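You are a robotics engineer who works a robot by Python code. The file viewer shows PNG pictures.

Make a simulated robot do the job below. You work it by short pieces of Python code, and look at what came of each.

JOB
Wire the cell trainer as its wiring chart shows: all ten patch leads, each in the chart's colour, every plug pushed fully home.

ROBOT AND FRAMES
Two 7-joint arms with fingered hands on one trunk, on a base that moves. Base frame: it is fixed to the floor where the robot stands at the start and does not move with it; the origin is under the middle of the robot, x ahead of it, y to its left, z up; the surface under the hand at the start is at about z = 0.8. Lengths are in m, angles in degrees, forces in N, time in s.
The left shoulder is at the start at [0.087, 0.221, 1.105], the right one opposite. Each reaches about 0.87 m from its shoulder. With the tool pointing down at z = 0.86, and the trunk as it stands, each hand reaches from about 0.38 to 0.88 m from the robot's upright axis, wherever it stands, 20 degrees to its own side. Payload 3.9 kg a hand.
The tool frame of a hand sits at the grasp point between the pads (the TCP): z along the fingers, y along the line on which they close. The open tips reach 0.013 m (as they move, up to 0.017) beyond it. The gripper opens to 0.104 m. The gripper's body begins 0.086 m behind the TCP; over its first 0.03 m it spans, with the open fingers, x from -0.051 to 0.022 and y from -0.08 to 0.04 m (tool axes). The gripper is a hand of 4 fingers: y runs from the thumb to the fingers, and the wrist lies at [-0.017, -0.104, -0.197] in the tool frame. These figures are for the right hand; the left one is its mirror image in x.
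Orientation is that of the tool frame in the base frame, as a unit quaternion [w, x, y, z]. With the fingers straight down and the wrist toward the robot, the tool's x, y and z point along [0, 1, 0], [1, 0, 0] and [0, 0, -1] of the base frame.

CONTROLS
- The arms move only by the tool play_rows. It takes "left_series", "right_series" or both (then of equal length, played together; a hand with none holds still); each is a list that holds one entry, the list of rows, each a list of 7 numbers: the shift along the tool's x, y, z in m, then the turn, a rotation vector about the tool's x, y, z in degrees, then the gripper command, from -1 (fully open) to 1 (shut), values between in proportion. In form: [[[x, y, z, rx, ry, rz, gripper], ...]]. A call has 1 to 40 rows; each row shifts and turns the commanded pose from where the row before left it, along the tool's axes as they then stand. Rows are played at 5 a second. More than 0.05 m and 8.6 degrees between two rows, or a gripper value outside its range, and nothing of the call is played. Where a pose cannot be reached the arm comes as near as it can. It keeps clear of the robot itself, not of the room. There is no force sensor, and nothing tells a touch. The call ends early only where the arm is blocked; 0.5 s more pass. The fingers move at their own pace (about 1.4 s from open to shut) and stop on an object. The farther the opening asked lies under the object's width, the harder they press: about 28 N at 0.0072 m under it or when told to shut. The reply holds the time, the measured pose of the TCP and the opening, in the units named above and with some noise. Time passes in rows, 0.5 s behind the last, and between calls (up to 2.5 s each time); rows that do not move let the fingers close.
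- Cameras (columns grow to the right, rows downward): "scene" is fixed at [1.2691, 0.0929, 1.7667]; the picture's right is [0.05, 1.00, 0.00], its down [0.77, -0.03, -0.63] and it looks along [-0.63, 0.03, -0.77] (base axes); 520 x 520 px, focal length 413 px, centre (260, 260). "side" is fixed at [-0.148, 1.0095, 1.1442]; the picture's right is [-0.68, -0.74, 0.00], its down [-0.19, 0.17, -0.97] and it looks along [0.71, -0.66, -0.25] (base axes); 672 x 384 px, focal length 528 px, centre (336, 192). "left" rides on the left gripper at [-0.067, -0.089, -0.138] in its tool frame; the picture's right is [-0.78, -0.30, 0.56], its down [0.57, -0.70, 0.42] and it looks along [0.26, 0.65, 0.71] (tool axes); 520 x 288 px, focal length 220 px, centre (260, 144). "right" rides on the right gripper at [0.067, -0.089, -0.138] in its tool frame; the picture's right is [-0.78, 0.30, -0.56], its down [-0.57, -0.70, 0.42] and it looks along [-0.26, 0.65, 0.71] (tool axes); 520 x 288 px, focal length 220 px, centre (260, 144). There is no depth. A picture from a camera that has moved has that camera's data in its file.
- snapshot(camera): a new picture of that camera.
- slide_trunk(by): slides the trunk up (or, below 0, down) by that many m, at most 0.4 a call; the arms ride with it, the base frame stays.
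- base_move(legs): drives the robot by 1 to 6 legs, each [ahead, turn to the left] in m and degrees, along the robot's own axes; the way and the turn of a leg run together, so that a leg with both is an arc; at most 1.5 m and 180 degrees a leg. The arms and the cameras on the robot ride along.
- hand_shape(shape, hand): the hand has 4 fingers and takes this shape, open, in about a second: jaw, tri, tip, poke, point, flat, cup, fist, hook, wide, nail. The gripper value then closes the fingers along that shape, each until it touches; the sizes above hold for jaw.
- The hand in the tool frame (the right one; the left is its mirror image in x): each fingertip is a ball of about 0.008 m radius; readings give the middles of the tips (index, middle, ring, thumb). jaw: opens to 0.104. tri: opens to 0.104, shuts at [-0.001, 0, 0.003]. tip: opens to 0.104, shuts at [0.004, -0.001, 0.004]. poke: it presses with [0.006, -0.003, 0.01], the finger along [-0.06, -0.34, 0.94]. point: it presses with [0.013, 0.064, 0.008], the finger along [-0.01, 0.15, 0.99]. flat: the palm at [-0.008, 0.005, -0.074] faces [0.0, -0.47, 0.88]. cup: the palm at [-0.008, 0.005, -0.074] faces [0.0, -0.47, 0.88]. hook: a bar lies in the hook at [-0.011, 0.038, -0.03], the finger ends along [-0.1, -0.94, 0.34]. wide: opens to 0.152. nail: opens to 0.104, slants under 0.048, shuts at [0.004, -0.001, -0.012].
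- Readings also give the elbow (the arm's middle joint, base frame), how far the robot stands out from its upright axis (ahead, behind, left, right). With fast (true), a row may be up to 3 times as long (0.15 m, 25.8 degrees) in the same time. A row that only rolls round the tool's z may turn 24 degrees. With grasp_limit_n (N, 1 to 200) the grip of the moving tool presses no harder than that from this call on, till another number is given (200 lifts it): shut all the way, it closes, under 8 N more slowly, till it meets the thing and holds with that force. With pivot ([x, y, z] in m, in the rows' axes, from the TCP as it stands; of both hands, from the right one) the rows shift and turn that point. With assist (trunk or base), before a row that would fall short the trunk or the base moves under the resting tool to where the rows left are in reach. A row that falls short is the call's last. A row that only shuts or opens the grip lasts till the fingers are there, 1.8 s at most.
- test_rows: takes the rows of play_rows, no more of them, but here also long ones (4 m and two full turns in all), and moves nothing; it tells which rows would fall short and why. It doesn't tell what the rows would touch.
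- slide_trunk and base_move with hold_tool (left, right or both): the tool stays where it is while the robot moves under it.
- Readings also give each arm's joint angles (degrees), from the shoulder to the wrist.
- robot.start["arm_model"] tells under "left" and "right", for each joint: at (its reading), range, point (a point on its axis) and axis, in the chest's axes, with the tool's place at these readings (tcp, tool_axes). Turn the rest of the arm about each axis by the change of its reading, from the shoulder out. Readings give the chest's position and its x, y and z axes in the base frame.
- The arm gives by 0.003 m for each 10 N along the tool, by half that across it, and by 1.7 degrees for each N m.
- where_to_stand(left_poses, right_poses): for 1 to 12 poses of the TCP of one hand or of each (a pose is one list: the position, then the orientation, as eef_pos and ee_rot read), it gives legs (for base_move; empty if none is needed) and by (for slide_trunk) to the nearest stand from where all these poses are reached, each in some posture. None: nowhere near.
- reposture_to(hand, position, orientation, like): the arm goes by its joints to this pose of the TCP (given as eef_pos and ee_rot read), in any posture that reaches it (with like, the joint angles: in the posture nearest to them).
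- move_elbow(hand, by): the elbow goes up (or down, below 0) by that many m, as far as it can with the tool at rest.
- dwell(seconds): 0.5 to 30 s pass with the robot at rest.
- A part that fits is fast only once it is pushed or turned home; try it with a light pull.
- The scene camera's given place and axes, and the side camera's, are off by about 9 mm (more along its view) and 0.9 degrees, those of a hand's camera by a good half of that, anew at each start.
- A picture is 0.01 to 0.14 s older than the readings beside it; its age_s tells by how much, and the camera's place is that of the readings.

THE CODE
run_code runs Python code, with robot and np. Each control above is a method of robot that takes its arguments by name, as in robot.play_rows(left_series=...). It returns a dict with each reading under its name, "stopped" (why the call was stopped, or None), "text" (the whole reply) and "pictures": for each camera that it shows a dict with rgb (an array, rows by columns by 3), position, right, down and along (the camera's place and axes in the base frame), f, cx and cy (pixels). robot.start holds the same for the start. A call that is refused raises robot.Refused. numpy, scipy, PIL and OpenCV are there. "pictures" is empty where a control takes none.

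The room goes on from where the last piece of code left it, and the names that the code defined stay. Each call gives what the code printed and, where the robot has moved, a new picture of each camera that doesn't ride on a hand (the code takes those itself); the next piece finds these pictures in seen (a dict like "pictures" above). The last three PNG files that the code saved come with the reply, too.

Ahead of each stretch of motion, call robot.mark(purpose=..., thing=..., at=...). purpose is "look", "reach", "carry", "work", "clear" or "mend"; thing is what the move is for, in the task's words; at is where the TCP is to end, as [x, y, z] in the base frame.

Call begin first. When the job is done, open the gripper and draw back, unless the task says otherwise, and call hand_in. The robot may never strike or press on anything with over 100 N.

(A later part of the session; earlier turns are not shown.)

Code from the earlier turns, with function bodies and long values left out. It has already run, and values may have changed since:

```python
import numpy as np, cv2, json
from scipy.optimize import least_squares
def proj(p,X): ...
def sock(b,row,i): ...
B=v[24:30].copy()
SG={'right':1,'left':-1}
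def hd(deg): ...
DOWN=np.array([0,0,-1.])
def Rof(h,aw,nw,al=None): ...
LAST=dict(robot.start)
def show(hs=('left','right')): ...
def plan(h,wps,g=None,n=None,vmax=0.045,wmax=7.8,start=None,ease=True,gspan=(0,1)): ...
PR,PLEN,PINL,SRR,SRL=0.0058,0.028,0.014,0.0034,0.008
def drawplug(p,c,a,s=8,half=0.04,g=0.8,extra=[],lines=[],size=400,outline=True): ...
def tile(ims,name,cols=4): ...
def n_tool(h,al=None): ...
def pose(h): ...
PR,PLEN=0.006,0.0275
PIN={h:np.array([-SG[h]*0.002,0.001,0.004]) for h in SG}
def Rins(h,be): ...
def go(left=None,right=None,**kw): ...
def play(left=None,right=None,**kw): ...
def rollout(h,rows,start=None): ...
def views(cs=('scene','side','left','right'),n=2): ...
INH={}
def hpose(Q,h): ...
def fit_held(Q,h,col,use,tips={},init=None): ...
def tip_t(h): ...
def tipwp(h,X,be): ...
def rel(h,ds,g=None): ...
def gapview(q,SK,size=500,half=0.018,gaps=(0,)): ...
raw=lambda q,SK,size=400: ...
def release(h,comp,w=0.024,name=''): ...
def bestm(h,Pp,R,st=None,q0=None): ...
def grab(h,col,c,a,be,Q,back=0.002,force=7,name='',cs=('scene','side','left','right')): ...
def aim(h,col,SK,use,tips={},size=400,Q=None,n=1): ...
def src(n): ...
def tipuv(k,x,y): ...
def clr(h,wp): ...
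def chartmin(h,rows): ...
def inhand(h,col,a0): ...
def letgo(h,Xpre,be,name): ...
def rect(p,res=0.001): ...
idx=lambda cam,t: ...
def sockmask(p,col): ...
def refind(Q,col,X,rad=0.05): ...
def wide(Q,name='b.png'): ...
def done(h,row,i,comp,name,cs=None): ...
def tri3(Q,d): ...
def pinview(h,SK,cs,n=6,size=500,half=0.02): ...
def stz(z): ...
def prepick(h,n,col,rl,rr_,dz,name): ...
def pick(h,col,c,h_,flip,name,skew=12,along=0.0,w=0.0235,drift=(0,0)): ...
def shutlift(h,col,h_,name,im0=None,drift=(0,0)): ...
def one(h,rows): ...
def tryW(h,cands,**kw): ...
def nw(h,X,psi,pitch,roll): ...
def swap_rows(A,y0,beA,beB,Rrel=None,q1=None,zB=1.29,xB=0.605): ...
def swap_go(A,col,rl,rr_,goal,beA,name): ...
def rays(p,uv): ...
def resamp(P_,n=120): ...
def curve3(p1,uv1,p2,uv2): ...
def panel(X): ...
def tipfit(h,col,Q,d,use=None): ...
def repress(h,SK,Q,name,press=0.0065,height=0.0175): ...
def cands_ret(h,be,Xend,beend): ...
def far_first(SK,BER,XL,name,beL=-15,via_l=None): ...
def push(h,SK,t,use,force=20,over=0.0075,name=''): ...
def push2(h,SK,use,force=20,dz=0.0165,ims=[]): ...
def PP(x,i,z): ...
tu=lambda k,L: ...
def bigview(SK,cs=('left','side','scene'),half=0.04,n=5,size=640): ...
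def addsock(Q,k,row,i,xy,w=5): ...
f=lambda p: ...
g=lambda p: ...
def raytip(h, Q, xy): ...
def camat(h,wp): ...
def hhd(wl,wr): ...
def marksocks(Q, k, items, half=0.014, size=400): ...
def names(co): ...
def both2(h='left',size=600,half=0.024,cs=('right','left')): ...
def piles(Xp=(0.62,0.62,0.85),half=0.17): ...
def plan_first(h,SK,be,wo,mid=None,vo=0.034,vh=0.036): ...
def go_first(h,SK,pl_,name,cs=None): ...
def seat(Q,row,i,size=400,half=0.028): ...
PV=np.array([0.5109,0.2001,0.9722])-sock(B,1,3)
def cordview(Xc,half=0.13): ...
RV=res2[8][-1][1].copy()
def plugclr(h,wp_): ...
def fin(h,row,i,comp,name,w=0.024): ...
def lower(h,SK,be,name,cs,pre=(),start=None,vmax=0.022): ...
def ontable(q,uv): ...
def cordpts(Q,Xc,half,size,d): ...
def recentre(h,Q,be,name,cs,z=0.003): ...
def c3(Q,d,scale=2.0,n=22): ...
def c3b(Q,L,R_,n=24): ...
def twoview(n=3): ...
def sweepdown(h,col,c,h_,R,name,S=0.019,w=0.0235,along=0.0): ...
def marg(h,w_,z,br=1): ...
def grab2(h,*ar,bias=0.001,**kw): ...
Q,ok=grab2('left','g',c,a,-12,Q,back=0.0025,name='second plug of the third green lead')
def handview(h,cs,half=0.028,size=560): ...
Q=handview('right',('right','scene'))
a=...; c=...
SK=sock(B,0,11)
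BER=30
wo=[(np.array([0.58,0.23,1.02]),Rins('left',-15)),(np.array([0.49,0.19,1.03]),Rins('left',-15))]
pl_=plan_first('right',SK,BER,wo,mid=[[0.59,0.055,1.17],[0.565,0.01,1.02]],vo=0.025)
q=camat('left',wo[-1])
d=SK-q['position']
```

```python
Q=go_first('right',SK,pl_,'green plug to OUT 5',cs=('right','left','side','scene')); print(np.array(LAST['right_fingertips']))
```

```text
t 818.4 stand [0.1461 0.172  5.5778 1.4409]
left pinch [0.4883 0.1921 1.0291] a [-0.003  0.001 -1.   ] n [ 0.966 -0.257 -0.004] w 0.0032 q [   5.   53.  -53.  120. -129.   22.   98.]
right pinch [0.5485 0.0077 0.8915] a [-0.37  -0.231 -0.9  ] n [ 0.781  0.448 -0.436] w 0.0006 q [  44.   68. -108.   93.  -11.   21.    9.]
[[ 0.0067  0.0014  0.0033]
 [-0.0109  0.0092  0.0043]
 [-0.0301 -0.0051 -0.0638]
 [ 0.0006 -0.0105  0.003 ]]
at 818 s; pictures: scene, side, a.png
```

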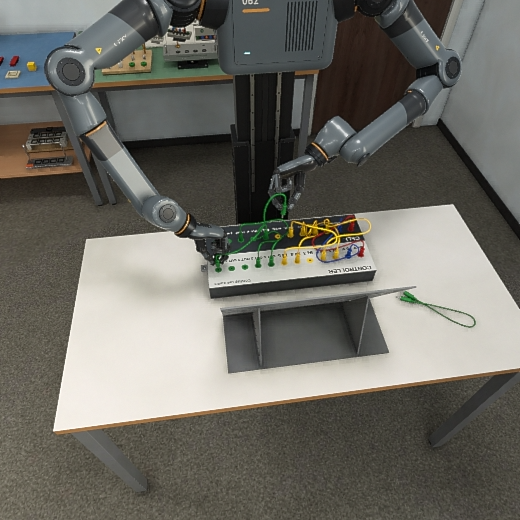

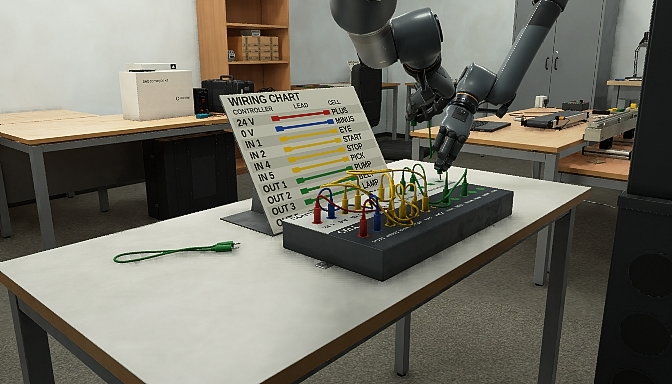

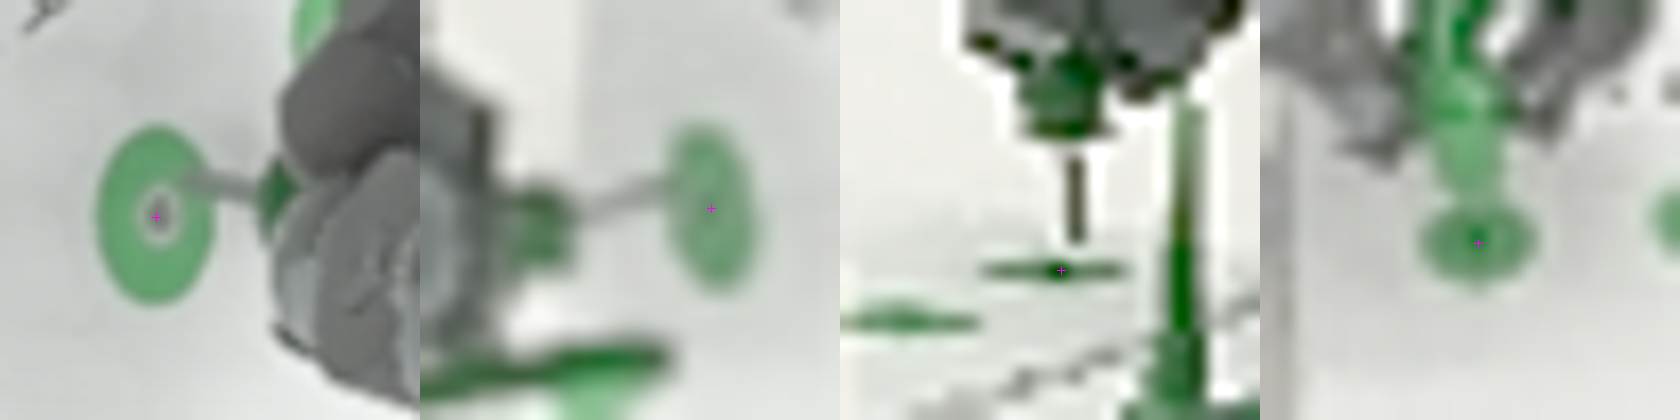

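```python
addsock(Q,'right',0,11,(158,215)); addsock(Q,'left',0,11,(712,208))
c,a,t=tipfit('right','g',Q,{'right':(180,181),'left':(677,184),'side':(1077,243)},['right','left','side'])
Q,t=recentre('right',Q,BER,'green plug to OUT 5',('right','left','side'))
```

```text
reg right 7 [-0.   1.1 -0.9] [ 0.01  0.03 -0.02] rms 0.04
reg left 6 [-0.4  0.2 -0.5] [ 0.02  0.03 -0.01] rms 0.02
right c [-2.1 -0.2  7.4] alpha 66.5 ay 5.1 grip above base 17.1 tip [ 9.   2.3 32.8] a_w [-0.058  0.053 -0.997]
tip - socket [-3.4  0.3  4.7] by tips alone [-3.5  0.3  4.5] [0.11 0.09 0.21 0.03 0.37 0.01]
[0.4 1.1 3.7]
at 819 s; pictures: scene, side, b.png, a.png
```

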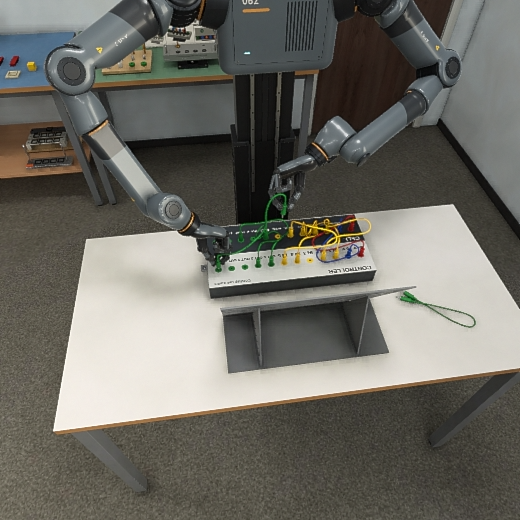

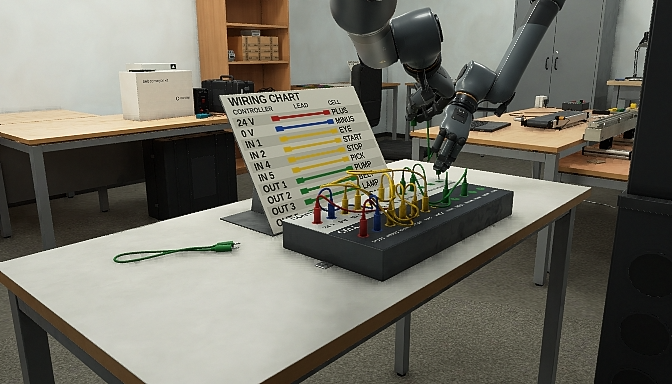

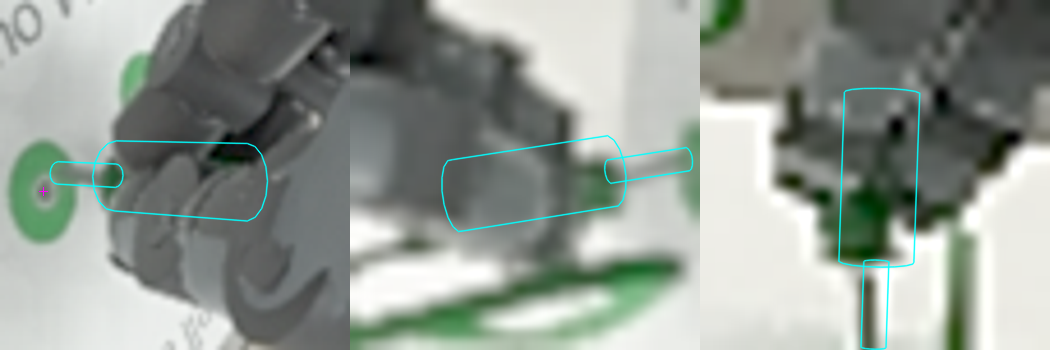

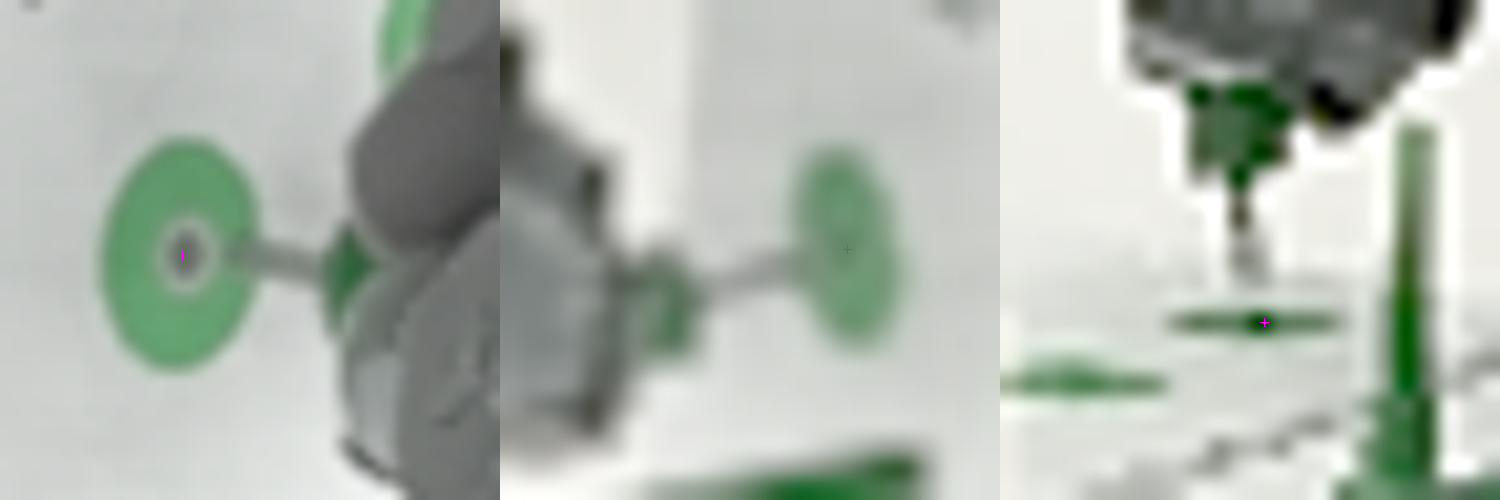

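```python
def pinfit(h,Q,d):
    # d: cam -> (tip xy, base xy); the base mark only gives the direction
    tp,R=hpose(Q,h); c0,a0=INH[h]; t0=tp+R@tip_t(h); aw=R@a0
    def un(x): a=aw+np.array([x[3],x[4],0]); return t0+x[:3]/1000,a/np.linalg.norm(a)
    def res(x):
        t,a=un(x); r=[]
        for k,(p1,p2) in d.items():
            u1,u2=tipuv(k,*p1),tipuv(k,*p2); e1=proj(Q[k],t); v=proj(Q[k],t-a*0.012)-e1; v/=np.linalg.norm(v); n=np.array([-v[1],v[0]])
            r+=[(u1-e1)@n/0.15,(u1-e1)@v/0.4,(u2-e1)@n/0.15]
        return np.r_[r,x[3]/0.1,x[4]/0.1]
    so=least_squares(res,np.zeros(5)); t,a=un(so.x); print('tip - socket',((t-SK)*1000).round(1),'a',a.round(3),'lean %.1f'%np.degrees(np.arccos(-a[2])),so.fun.round(1))
    at=R.T@a; INH[h]=(R.T@(t-tp)-at*(PLEN/2+PINL),at); print('in hand c',(INH[h][0]*1000).round(1),'alpha %.1f ay %.1f'%(np.degrees(np.arctan2(at[2],SG[h]*at[0])),np.degrees(np.arcsin(at[1])))); return t,a
addsock(Q,'right',0,11,(184,253)); addsock(Q,'left',0,11,(846,249))
t,a=pinfit('right',Q,{'right':((228,254),(322,271)),'left':((810,264),(705,289)),'side':((1249,283),(1239,190))})
```

```text
reg right 7 [-0.3 -0.9  0.3] [-0.    0.01  0.01] rms 0.03
reg left 6 [-0.4  0.1 -0.5] [ 0.03  0.03 -0.02] rms 0.01
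tip - socket [0.6 1.3 3.9] a [-0.124 -0.031 -0.992] lean 7.3 [-0.2 -0.6  0.1  1.   0.3  2.2 -1.7  0.9 -2.7 -1.2 -0.3]
in hand c [-5.4 -0.9  9. ] alpha 59.6 ay 7.3
at 819 s; pictures: none, as the robot has not moved
```

```python
Q,comp=push('right',SK,t,['right','left'],name='green plug into OUT 5'); print(comp)
tp,R=hpose(Q,'right'); print((tp+R@tip_t('right')-SK)*1000)
```

```text
finger shift 0.0
tip by hand pose [-0.7  0.1 -3.8]
[[0.0068, -0.0003, 0.0026], [-0.012, 0.0074, 0.0029], [0.0013, -0.0094, 0.0018]]
moved [ -4.5   1.1 -13.1] of 0.0165
0.003442734470438233
[ -4.7893   0.1546 -16.5738]
at 822 s; pictures: scene, side, a.png
```

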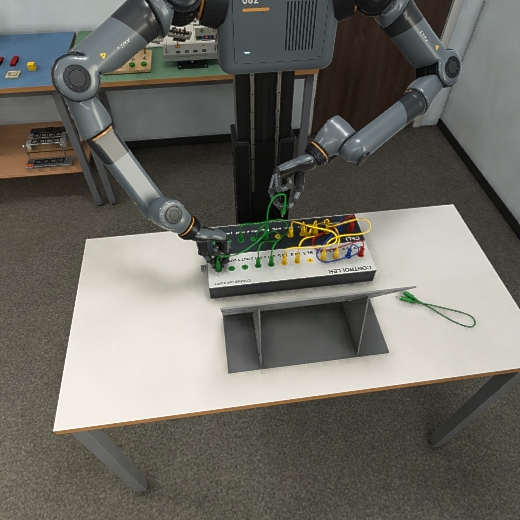

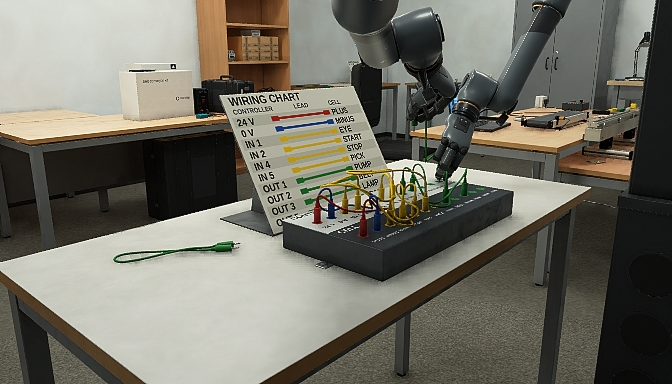

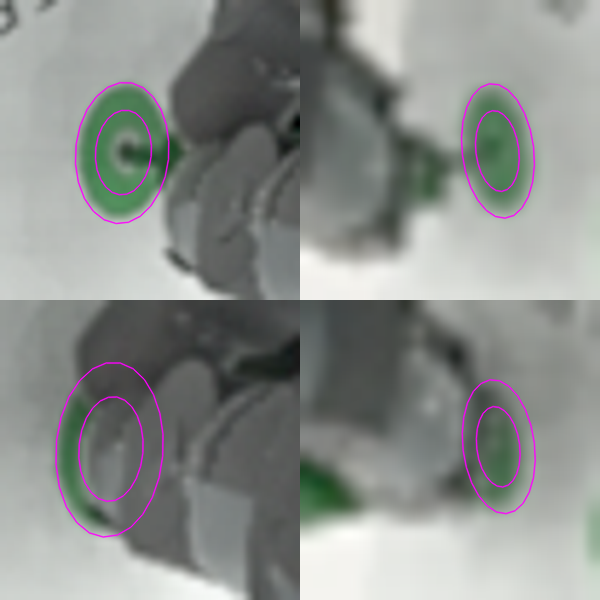

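```python
Q=fin('right',0,11,0.004,'green plug in OUT 5'); Q.update(views(('left','side'),n=3))
tile([drawplug(Q[k],SK+[0,0,PLEN/2],DOWN,half=0.026,g=0.55,size=450,outline=o) for o in (False,True) for k in ('left','side')],'b.png',2)
```

```text
rose [6.  0.6 2. ] 0.0247
t 824.0 stand [0.1458 0.1716 5.6068 1.4417]
left pinch [0.4881 0.1931 1.0278] a [-0.002  0.002 -1.   ] n [ 0.967 -0.256 -0.003] w 0.0032 q [   5.   53.  -53.  120. -129.   22.   98.]
right pinch [0.5514 0.0107 0.8708] a [-0.306 -0.287 -0.908] n [ 0.788  0.458 -0.411] w 0.0247 q [  43.   65. -108.   91.  -13.   18.    7.]
at 824 s; pictures: scene, side, a.png, b.png
```

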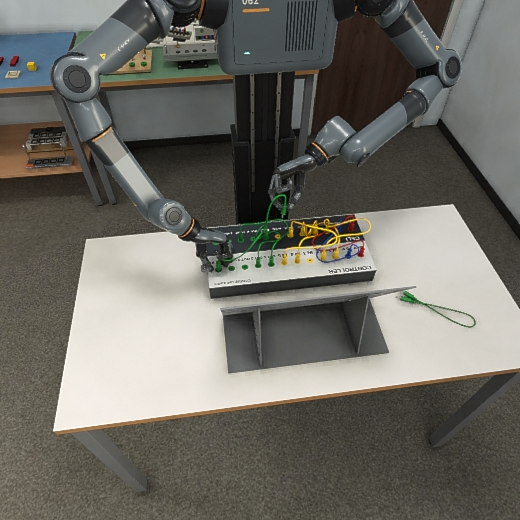

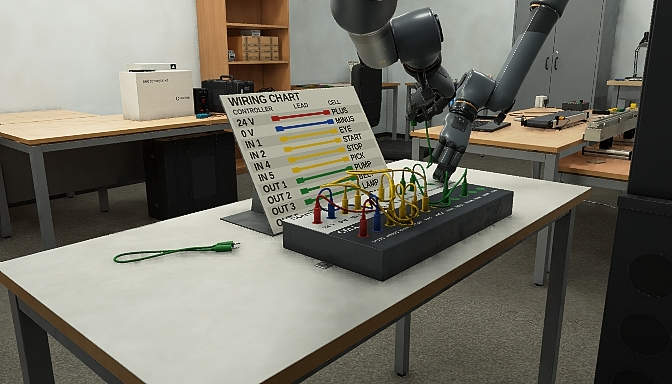

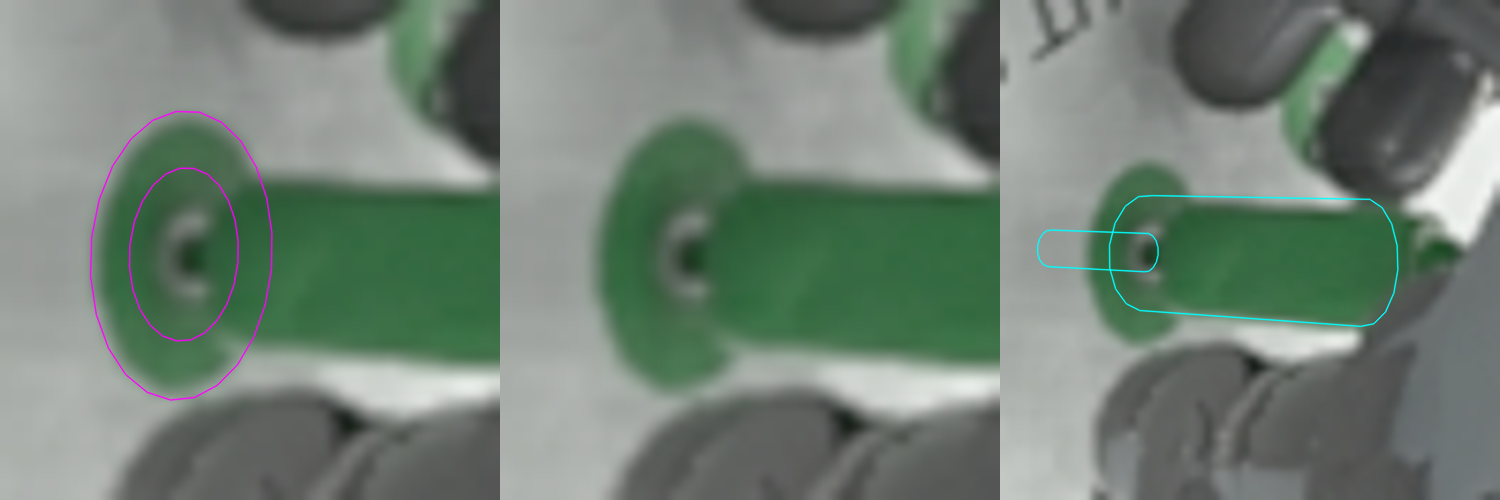

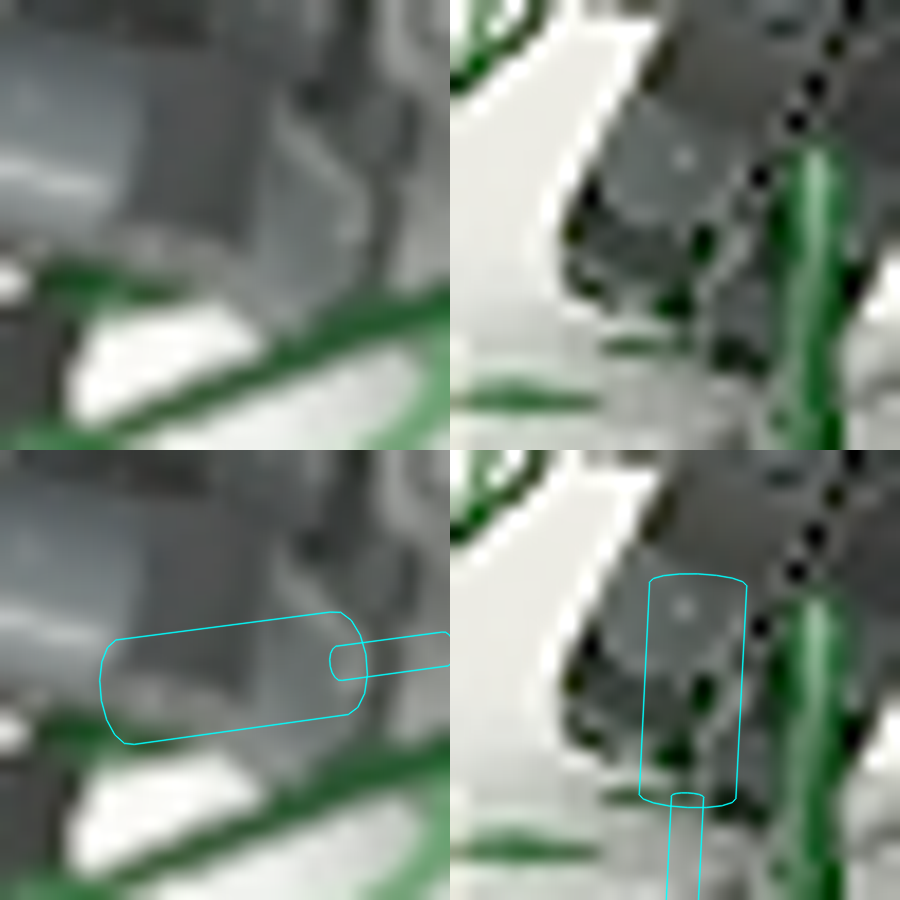

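```python
Rg=Rof('right',DOWN,hd(BER),al=np.radians(52)); nn=hd(BER)
rows=plan('right',[(SK+[0,0,0.0065+0.0165]+nn*0.0012+Rg@np.array([0,0.002,0]),Rg)],start=hpose(Q,'right'),n=3,ease=False)
robot.mark(purpose='work',thing='press the green plug in OUT 5 home',at=(rollout('right',rows)[-1][0]-[0,0,0.007]).tolist())
r=go(None,rows); Q=views(('right',),n=3); tp,R=hpose(Q,'right'); print('plug axis point in tool',(R.T@(SK+[0,0,0.023]-tp)*1000).round(1))
tile([drawplug(Q['right'],SK+[0,0,PLEN/2+0.0065],DOWN,half=0.03,g=0.55,size=600,outline=o) for o in (False,True)],'a.png')
```

```text
plug axis point in tool [-3.4 -1.6  3.2]
at 825 s; pictures: scene, side, a.png
```

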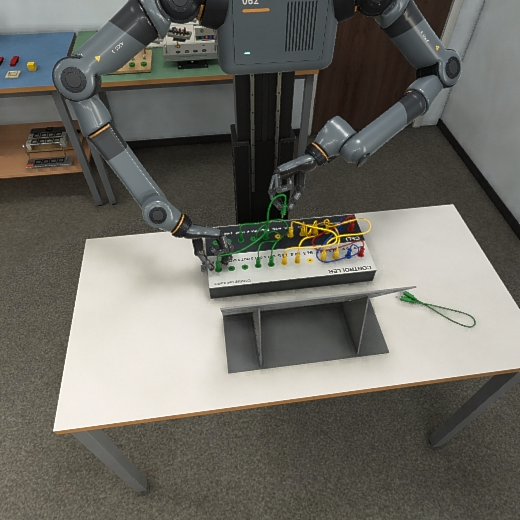

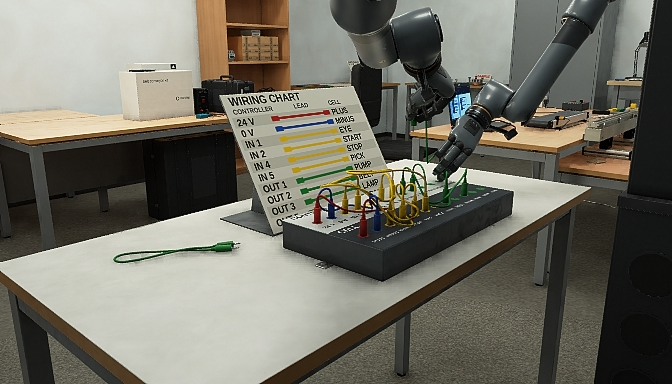

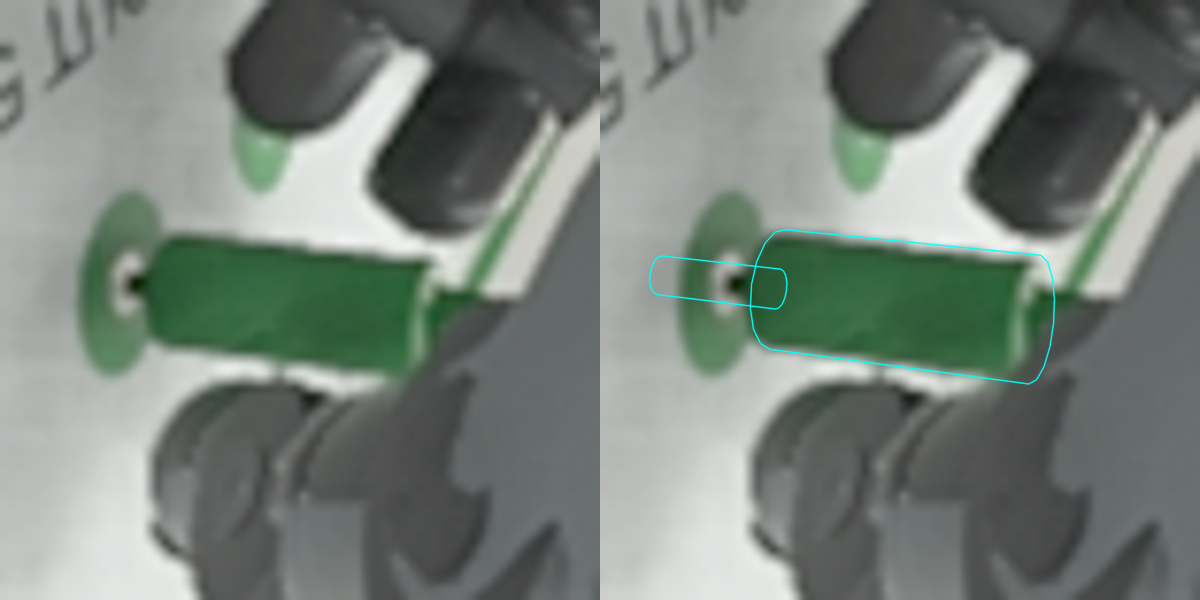

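```python
r=play(right=rel('right',[nn*0.001])+[[0,0,0,0,0,0,1.0]]*2,grasp_limit_n=20); print(np.array(r['right_fingertips'])[[0,1,3]].tolist()); z1=pose('right')[0]
r=play(right=rel('right',[[0,0,-0.0128/5]]*5)); mv=pose('right')[0]-z1; print((mv*1000).round(1),np.array(r['right_fingertips'])[[0,1,3]].tolist())
Q=fin('right',0,11,0.0128+mv[2],'green plug in OUT 5')
```

```text
[[0.0067, 0.0081, 0.0054], [-0.0109, 0.0083, 0.0043], [0.0007, -0.0132, 0.0031]]
[-0.1  1.4 -5. ] [[0.0064, 0.0059, 0.0039], [-0.0109, 0.0083, 0.0043], [-0.0019, -0.0129, 0.0036]]
rose [ 1.9 -0.2  1.4] 0.0263
t 829.7 stand [0.1468 0.1713 5.5897 1.442 ]
left pinch [0.4886 0.1931 1.0277] a [-0.003  0.002 -1.   ] n [ 0.966 -0.257 -0.003] w 0.0032 q [   5.   53.  -53.  120. -129.   22.   98.]
right pinch [0.5527 0.0124 0.8731] a [-0.152 -0.096 -0.984] n [ 0.853  0.49  -0.179] w 0.0263 q [ 19.  65. -84.  90.  -6.  23. -17.]
at 830 s; pictures: scene, side, a.png
```

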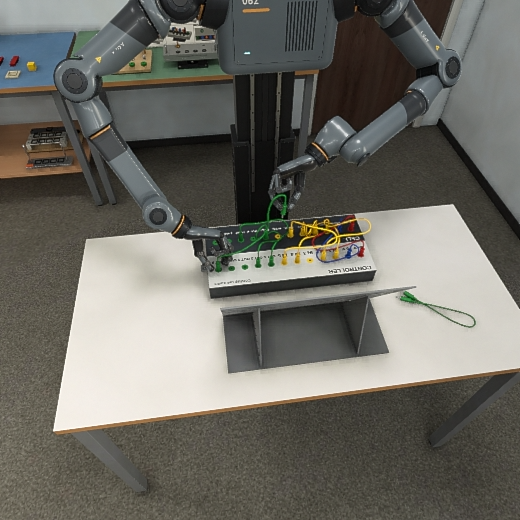

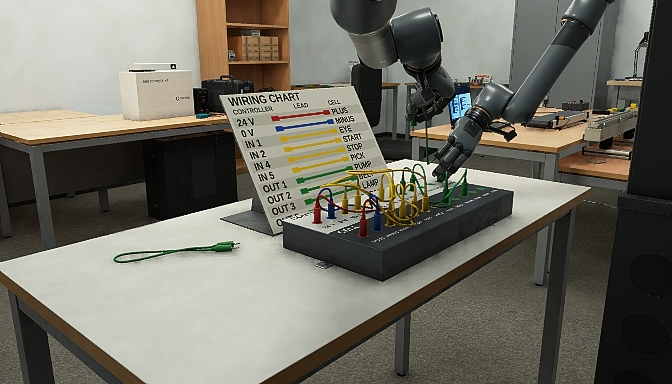

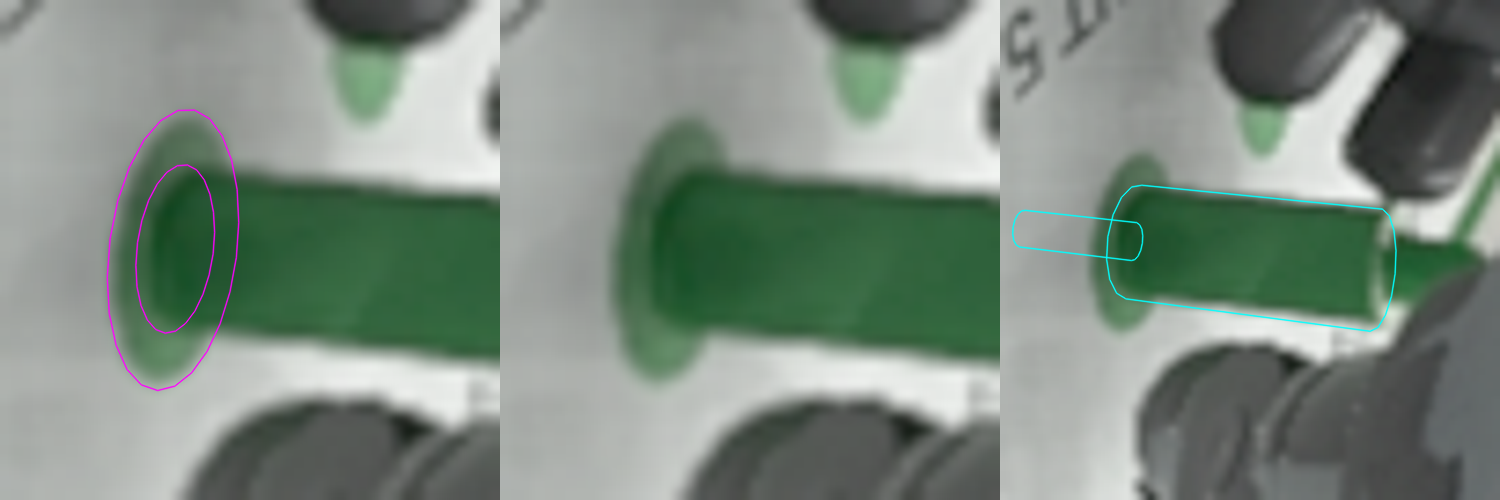

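```python
Q0=Q
comp=repress('right',SK,Q,'press the green plug in OUT 5 home',press=0.009,height=0.0175); print(comp)
release('right',comp-0.0008,name='green plug in OUT 5'); Q=views(('right',),n=4)
tile([f(q_['right'],SK,500) for q_ in (Q0,Q) for f in (gapview,raw)],'b.png',2); show()
```

```text
shift [ 0.3 -0.2 -0.7]
[[0.0069, 0.0078, 0.0042], [-0.0115, 0.007, 0.004], [0.0006, -0.0134, 0.003]]
moved [-0.5  1.6 -2.1] [[0.0074, 0.0071, 0.0036], [-0.0115, 0.007, 0.004], [-0.0006, -0.012, 0.003]]
0.006863391148857692
rose [1.2 0.1 0.4] 0.025
t 834.0 stand [0.1452 0.1708 5.5897 1.4422]
left pinch [0.4884 0.1931 1.0277] a [-0.002  0.002 -1.   ] n [ 0.966 -0.257 -0.003] w 0.0032 q [   5.   53.  -53.  120. -129.   22.   98.]
right pinch [0.5527 0.0126 0.8707] a [-0.152 -0.093 -0.984] n [ 0.854  0.489 -0.178] w 0.025 q [ 19.  65. -84.  89.  -6.  23. -17.]
at 834 s; pictures: scene, side, b.png
```

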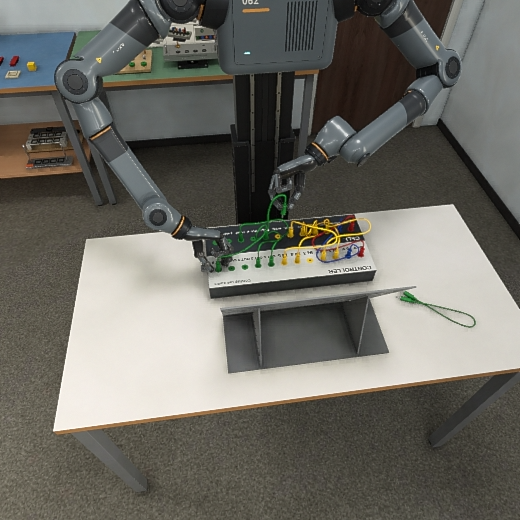

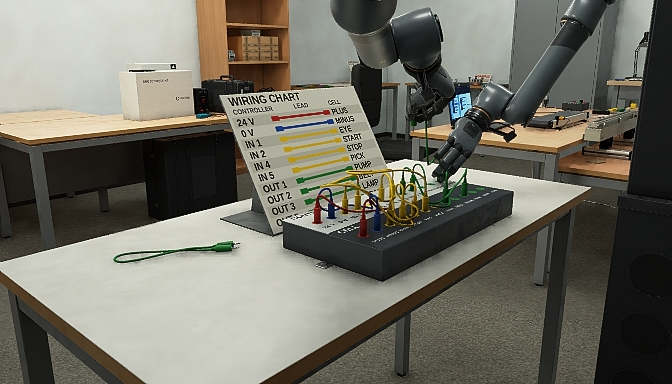

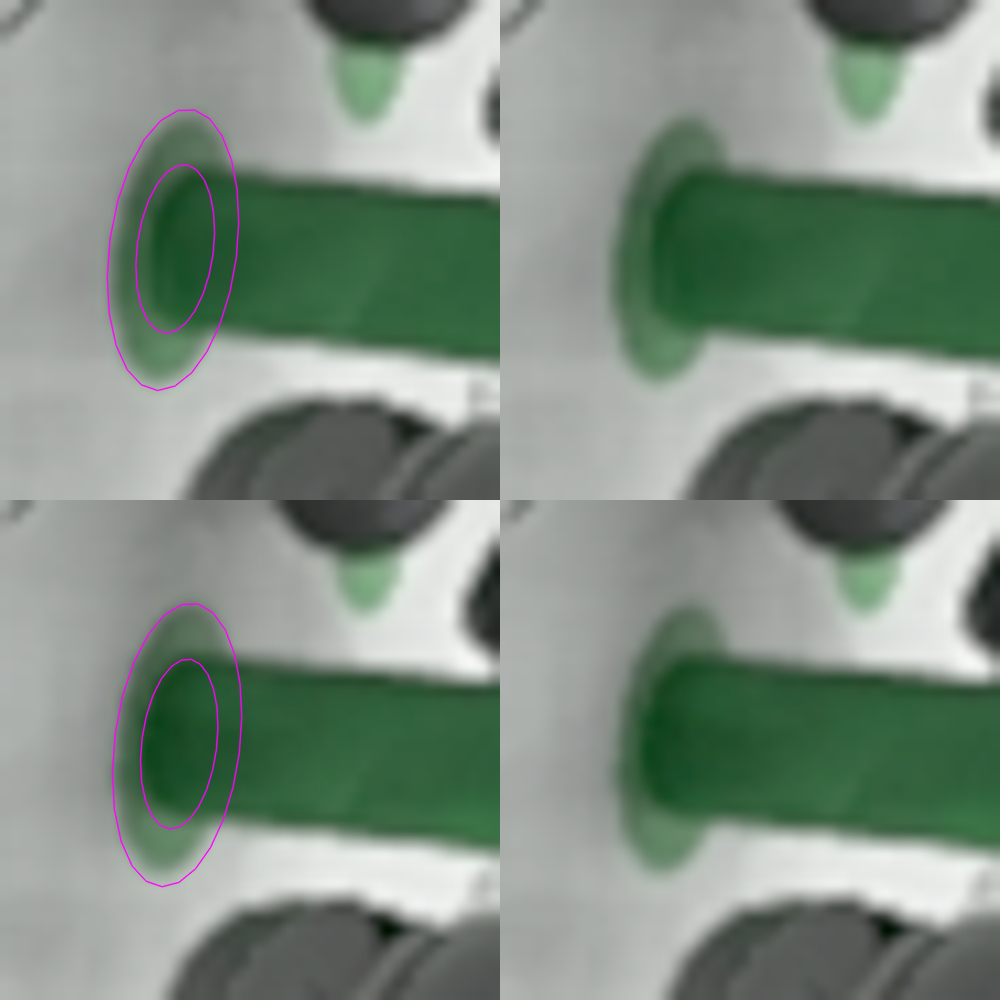

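```python
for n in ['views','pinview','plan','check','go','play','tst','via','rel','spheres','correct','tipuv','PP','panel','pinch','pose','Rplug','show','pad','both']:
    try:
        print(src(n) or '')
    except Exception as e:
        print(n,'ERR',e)
print('RV',RV,'PV',PV)
SK=sock(B,1,8); print(SK, sock(B,0,11), sock(B,0,9), sock(B,1,10))
show()
Q=cordview(SK)
```

```text
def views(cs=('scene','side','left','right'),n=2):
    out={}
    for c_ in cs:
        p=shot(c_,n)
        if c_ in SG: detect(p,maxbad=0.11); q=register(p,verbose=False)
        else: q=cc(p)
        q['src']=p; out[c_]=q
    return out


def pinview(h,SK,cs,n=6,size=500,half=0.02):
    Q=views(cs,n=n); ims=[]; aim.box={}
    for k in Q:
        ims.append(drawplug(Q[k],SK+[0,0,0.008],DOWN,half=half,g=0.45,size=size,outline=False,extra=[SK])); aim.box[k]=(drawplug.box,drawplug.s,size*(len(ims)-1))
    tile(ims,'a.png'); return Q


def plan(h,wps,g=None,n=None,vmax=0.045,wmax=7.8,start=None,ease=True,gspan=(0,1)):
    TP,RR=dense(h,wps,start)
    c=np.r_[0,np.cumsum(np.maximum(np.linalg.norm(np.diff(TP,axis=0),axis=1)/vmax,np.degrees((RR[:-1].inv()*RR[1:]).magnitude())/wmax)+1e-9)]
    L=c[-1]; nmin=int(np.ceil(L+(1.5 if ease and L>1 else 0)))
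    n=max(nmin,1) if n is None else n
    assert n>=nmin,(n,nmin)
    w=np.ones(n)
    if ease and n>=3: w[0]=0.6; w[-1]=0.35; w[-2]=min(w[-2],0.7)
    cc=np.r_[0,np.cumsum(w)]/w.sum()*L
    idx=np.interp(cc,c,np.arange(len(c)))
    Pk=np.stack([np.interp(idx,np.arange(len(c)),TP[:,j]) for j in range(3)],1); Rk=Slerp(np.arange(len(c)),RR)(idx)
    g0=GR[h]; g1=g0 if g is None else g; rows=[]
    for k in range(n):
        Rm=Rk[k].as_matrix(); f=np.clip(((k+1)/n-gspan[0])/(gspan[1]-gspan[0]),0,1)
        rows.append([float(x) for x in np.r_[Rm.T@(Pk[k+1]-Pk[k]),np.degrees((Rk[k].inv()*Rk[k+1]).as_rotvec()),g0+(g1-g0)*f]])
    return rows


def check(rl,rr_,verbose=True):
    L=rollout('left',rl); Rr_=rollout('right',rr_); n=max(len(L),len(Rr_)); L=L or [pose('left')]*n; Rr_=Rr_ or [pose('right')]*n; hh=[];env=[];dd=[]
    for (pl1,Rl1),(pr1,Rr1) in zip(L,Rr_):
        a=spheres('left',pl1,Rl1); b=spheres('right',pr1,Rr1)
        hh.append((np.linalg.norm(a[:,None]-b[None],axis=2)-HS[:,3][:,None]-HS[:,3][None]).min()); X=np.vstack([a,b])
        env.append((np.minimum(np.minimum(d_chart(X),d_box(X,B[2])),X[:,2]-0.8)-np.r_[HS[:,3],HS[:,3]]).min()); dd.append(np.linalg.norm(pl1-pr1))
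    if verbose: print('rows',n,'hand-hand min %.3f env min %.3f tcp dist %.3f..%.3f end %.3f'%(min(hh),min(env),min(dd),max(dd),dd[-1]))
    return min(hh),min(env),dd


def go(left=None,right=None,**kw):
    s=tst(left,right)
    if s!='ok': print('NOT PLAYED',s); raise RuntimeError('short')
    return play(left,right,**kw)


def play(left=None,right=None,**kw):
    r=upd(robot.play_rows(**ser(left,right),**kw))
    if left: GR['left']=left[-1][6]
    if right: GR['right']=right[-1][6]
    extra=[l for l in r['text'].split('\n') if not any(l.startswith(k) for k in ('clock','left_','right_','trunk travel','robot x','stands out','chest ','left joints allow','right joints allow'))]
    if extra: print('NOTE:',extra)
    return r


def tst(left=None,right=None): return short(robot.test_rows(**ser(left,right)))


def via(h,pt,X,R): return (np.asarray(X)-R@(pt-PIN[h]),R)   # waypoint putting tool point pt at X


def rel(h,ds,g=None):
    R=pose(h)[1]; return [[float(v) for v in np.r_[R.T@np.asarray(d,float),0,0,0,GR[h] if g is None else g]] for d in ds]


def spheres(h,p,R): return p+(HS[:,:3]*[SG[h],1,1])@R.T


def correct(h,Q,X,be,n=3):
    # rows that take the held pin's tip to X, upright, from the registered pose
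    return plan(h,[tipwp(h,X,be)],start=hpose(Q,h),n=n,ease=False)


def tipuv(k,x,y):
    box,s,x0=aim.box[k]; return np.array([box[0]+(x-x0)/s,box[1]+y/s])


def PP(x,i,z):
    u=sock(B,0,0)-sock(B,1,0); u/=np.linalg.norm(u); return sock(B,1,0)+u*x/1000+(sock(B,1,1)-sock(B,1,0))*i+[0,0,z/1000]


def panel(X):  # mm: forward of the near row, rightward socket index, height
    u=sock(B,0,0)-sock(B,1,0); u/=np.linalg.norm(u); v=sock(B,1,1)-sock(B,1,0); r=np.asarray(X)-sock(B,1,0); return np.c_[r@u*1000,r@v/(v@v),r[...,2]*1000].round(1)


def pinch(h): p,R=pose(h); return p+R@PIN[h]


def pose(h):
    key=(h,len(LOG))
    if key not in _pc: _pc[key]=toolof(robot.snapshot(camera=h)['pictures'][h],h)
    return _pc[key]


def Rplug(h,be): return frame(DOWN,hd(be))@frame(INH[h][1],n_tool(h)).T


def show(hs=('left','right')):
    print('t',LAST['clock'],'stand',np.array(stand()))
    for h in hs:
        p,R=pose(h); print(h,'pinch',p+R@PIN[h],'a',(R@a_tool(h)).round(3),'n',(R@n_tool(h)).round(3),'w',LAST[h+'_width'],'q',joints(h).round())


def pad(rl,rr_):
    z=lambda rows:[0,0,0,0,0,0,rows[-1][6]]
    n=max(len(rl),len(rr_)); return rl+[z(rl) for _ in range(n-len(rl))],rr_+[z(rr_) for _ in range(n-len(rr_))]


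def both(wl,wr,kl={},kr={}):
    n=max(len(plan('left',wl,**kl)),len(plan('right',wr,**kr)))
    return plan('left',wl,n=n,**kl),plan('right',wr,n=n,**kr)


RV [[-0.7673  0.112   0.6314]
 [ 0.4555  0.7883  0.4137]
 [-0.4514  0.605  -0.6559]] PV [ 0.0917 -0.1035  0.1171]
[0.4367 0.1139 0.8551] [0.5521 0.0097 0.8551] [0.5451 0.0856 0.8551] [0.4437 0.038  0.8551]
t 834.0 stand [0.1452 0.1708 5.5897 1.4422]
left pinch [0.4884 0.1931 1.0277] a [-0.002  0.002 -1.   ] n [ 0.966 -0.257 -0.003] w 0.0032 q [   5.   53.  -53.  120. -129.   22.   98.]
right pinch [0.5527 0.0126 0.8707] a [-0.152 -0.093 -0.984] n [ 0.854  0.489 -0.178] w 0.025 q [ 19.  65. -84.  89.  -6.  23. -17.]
at 834 s; pictures: a.png, b.png
```

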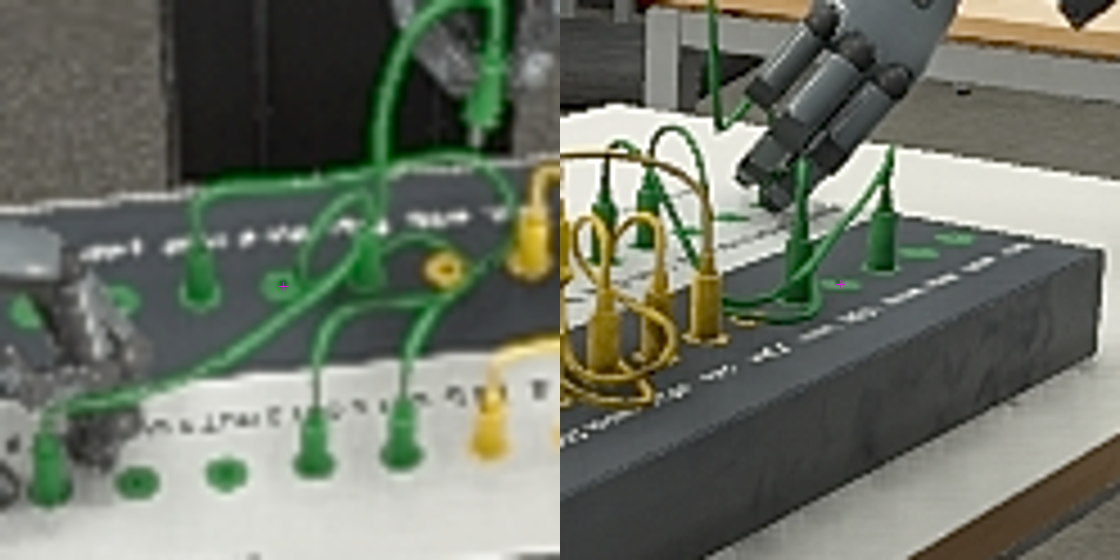

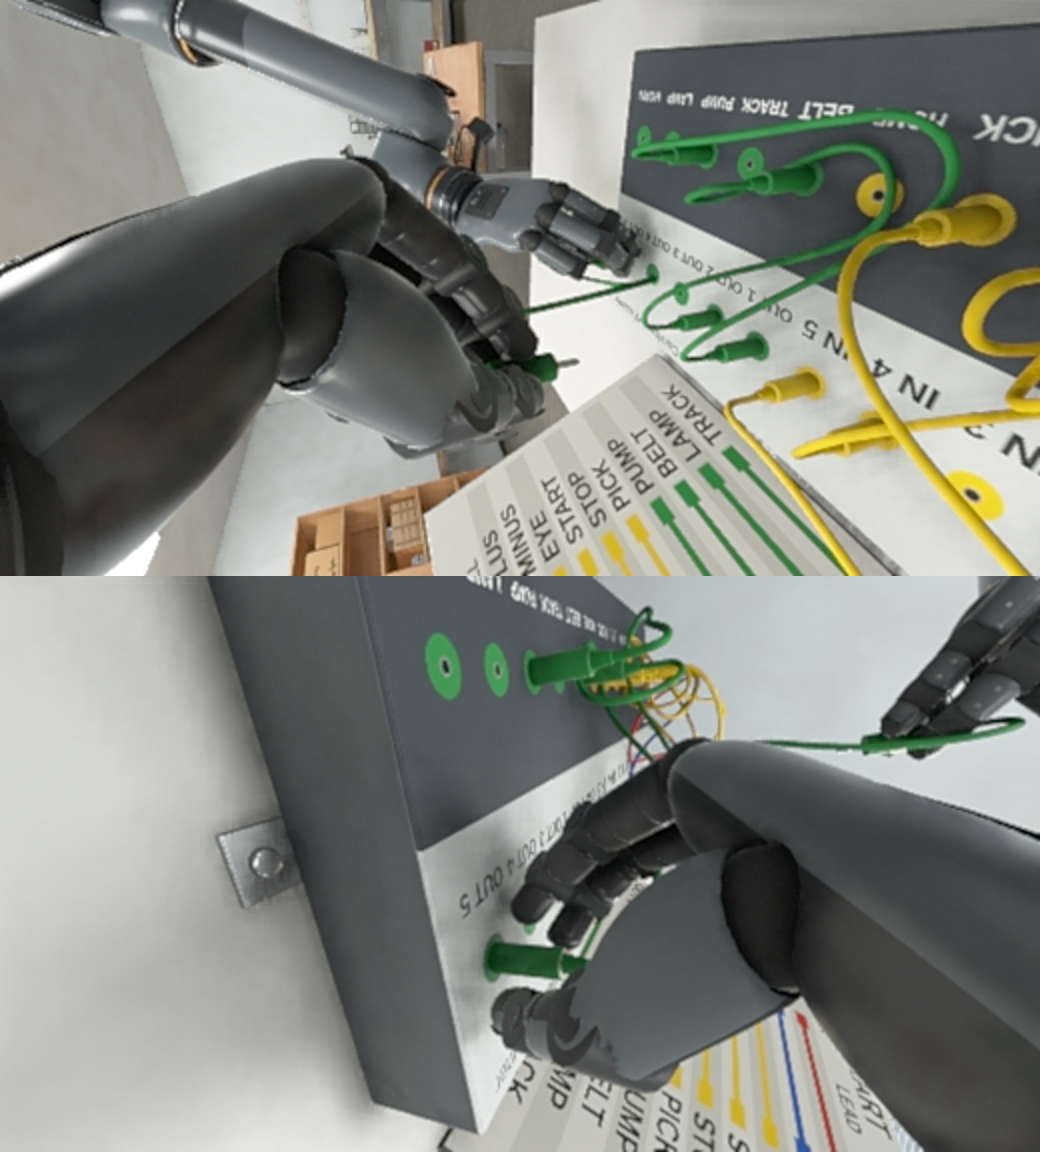

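```python
import types
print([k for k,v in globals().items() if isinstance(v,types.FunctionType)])
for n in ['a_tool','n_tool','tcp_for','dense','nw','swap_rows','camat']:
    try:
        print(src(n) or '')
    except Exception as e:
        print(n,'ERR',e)
p,R=pose('right'); print(R.round(3)); print(PIN, INH)
print(np.array(LAST['right_fingertips']))
```

```text
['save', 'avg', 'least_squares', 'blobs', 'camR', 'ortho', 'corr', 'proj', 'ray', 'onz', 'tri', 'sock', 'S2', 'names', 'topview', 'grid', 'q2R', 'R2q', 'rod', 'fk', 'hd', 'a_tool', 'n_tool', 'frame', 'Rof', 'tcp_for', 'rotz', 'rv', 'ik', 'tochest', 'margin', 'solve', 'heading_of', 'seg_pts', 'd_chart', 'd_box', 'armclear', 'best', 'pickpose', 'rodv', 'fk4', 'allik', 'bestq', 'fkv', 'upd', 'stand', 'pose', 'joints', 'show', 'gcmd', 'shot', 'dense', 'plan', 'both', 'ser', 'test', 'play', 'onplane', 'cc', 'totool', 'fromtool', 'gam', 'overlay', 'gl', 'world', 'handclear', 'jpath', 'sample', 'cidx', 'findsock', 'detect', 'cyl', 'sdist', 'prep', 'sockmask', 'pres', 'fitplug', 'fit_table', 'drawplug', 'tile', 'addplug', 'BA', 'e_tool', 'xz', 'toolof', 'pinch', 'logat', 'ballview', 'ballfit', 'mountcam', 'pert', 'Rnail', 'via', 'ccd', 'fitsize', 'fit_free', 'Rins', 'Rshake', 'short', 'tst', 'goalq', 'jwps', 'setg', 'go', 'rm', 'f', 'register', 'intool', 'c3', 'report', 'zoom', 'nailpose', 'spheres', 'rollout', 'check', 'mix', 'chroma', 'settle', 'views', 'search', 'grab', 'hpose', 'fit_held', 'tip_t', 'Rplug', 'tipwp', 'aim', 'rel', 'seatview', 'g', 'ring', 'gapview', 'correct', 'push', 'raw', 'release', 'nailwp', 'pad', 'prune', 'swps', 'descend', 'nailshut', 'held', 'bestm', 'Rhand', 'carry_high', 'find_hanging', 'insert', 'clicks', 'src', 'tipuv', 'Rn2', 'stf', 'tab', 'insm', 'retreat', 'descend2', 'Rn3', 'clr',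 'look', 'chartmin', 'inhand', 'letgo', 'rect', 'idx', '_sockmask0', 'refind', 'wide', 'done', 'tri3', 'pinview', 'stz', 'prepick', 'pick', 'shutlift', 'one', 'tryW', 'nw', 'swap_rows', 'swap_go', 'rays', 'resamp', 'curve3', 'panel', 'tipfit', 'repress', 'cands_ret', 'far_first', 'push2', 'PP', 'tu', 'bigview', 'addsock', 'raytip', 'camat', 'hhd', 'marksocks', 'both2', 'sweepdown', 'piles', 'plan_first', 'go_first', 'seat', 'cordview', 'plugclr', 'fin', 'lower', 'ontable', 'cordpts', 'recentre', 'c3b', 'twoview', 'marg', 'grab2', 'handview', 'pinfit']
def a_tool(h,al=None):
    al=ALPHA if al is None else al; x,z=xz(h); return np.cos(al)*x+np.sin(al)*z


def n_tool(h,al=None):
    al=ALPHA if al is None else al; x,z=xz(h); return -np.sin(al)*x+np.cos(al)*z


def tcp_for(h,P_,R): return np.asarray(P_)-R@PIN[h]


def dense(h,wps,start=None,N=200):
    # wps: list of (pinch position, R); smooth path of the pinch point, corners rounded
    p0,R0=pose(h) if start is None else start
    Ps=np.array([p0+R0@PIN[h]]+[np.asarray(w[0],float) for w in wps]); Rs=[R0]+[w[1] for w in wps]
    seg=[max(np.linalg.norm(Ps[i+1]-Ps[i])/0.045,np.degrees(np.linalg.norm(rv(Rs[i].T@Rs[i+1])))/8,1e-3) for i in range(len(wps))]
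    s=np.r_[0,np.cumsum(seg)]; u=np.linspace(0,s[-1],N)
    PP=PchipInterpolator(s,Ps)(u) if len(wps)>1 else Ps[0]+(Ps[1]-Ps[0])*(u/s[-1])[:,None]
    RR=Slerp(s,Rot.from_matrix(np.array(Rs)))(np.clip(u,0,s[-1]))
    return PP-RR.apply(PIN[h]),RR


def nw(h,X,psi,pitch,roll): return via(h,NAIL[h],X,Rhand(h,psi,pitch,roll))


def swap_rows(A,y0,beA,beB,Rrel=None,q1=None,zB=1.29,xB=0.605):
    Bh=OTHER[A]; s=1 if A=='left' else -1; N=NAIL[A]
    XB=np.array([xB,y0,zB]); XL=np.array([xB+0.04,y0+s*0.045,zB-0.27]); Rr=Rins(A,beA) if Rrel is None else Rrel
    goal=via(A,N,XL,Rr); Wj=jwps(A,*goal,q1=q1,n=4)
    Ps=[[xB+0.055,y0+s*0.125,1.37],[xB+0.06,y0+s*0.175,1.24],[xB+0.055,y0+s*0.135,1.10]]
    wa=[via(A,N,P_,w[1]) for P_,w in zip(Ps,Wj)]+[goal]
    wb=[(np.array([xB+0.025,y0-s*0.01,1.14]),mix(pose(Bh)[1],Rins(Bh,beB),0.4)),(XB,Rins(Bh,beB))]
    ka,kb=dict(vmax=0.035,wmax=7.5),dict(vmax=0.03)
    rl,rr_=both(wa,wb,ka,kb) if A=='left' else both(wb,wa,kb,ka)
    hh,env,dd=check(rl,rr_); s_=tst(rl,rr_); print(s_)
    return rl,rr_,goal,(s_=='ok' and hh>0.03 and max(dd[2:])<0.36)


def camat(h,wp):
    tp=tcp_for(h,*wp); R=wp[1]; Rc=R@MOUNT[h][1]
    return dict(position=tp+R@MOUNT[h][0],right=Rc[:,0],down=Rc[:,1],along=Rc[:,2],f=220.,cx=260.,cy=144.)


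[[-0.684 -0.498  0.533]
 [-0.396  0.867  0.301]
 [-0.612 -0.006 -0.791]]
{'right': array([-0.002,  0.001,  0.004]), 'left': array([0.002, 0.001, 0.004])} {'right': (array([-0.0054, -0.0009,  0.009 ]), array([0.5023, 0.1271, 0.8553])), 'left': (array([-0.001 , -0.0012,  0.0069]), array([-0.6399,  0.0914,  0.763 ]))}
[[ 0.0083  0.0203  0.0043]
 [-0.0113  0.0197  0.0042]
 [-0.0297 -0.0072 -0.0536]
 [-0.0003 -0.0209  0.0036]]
at 834 s; pictures: none, as the robot has not moved
```

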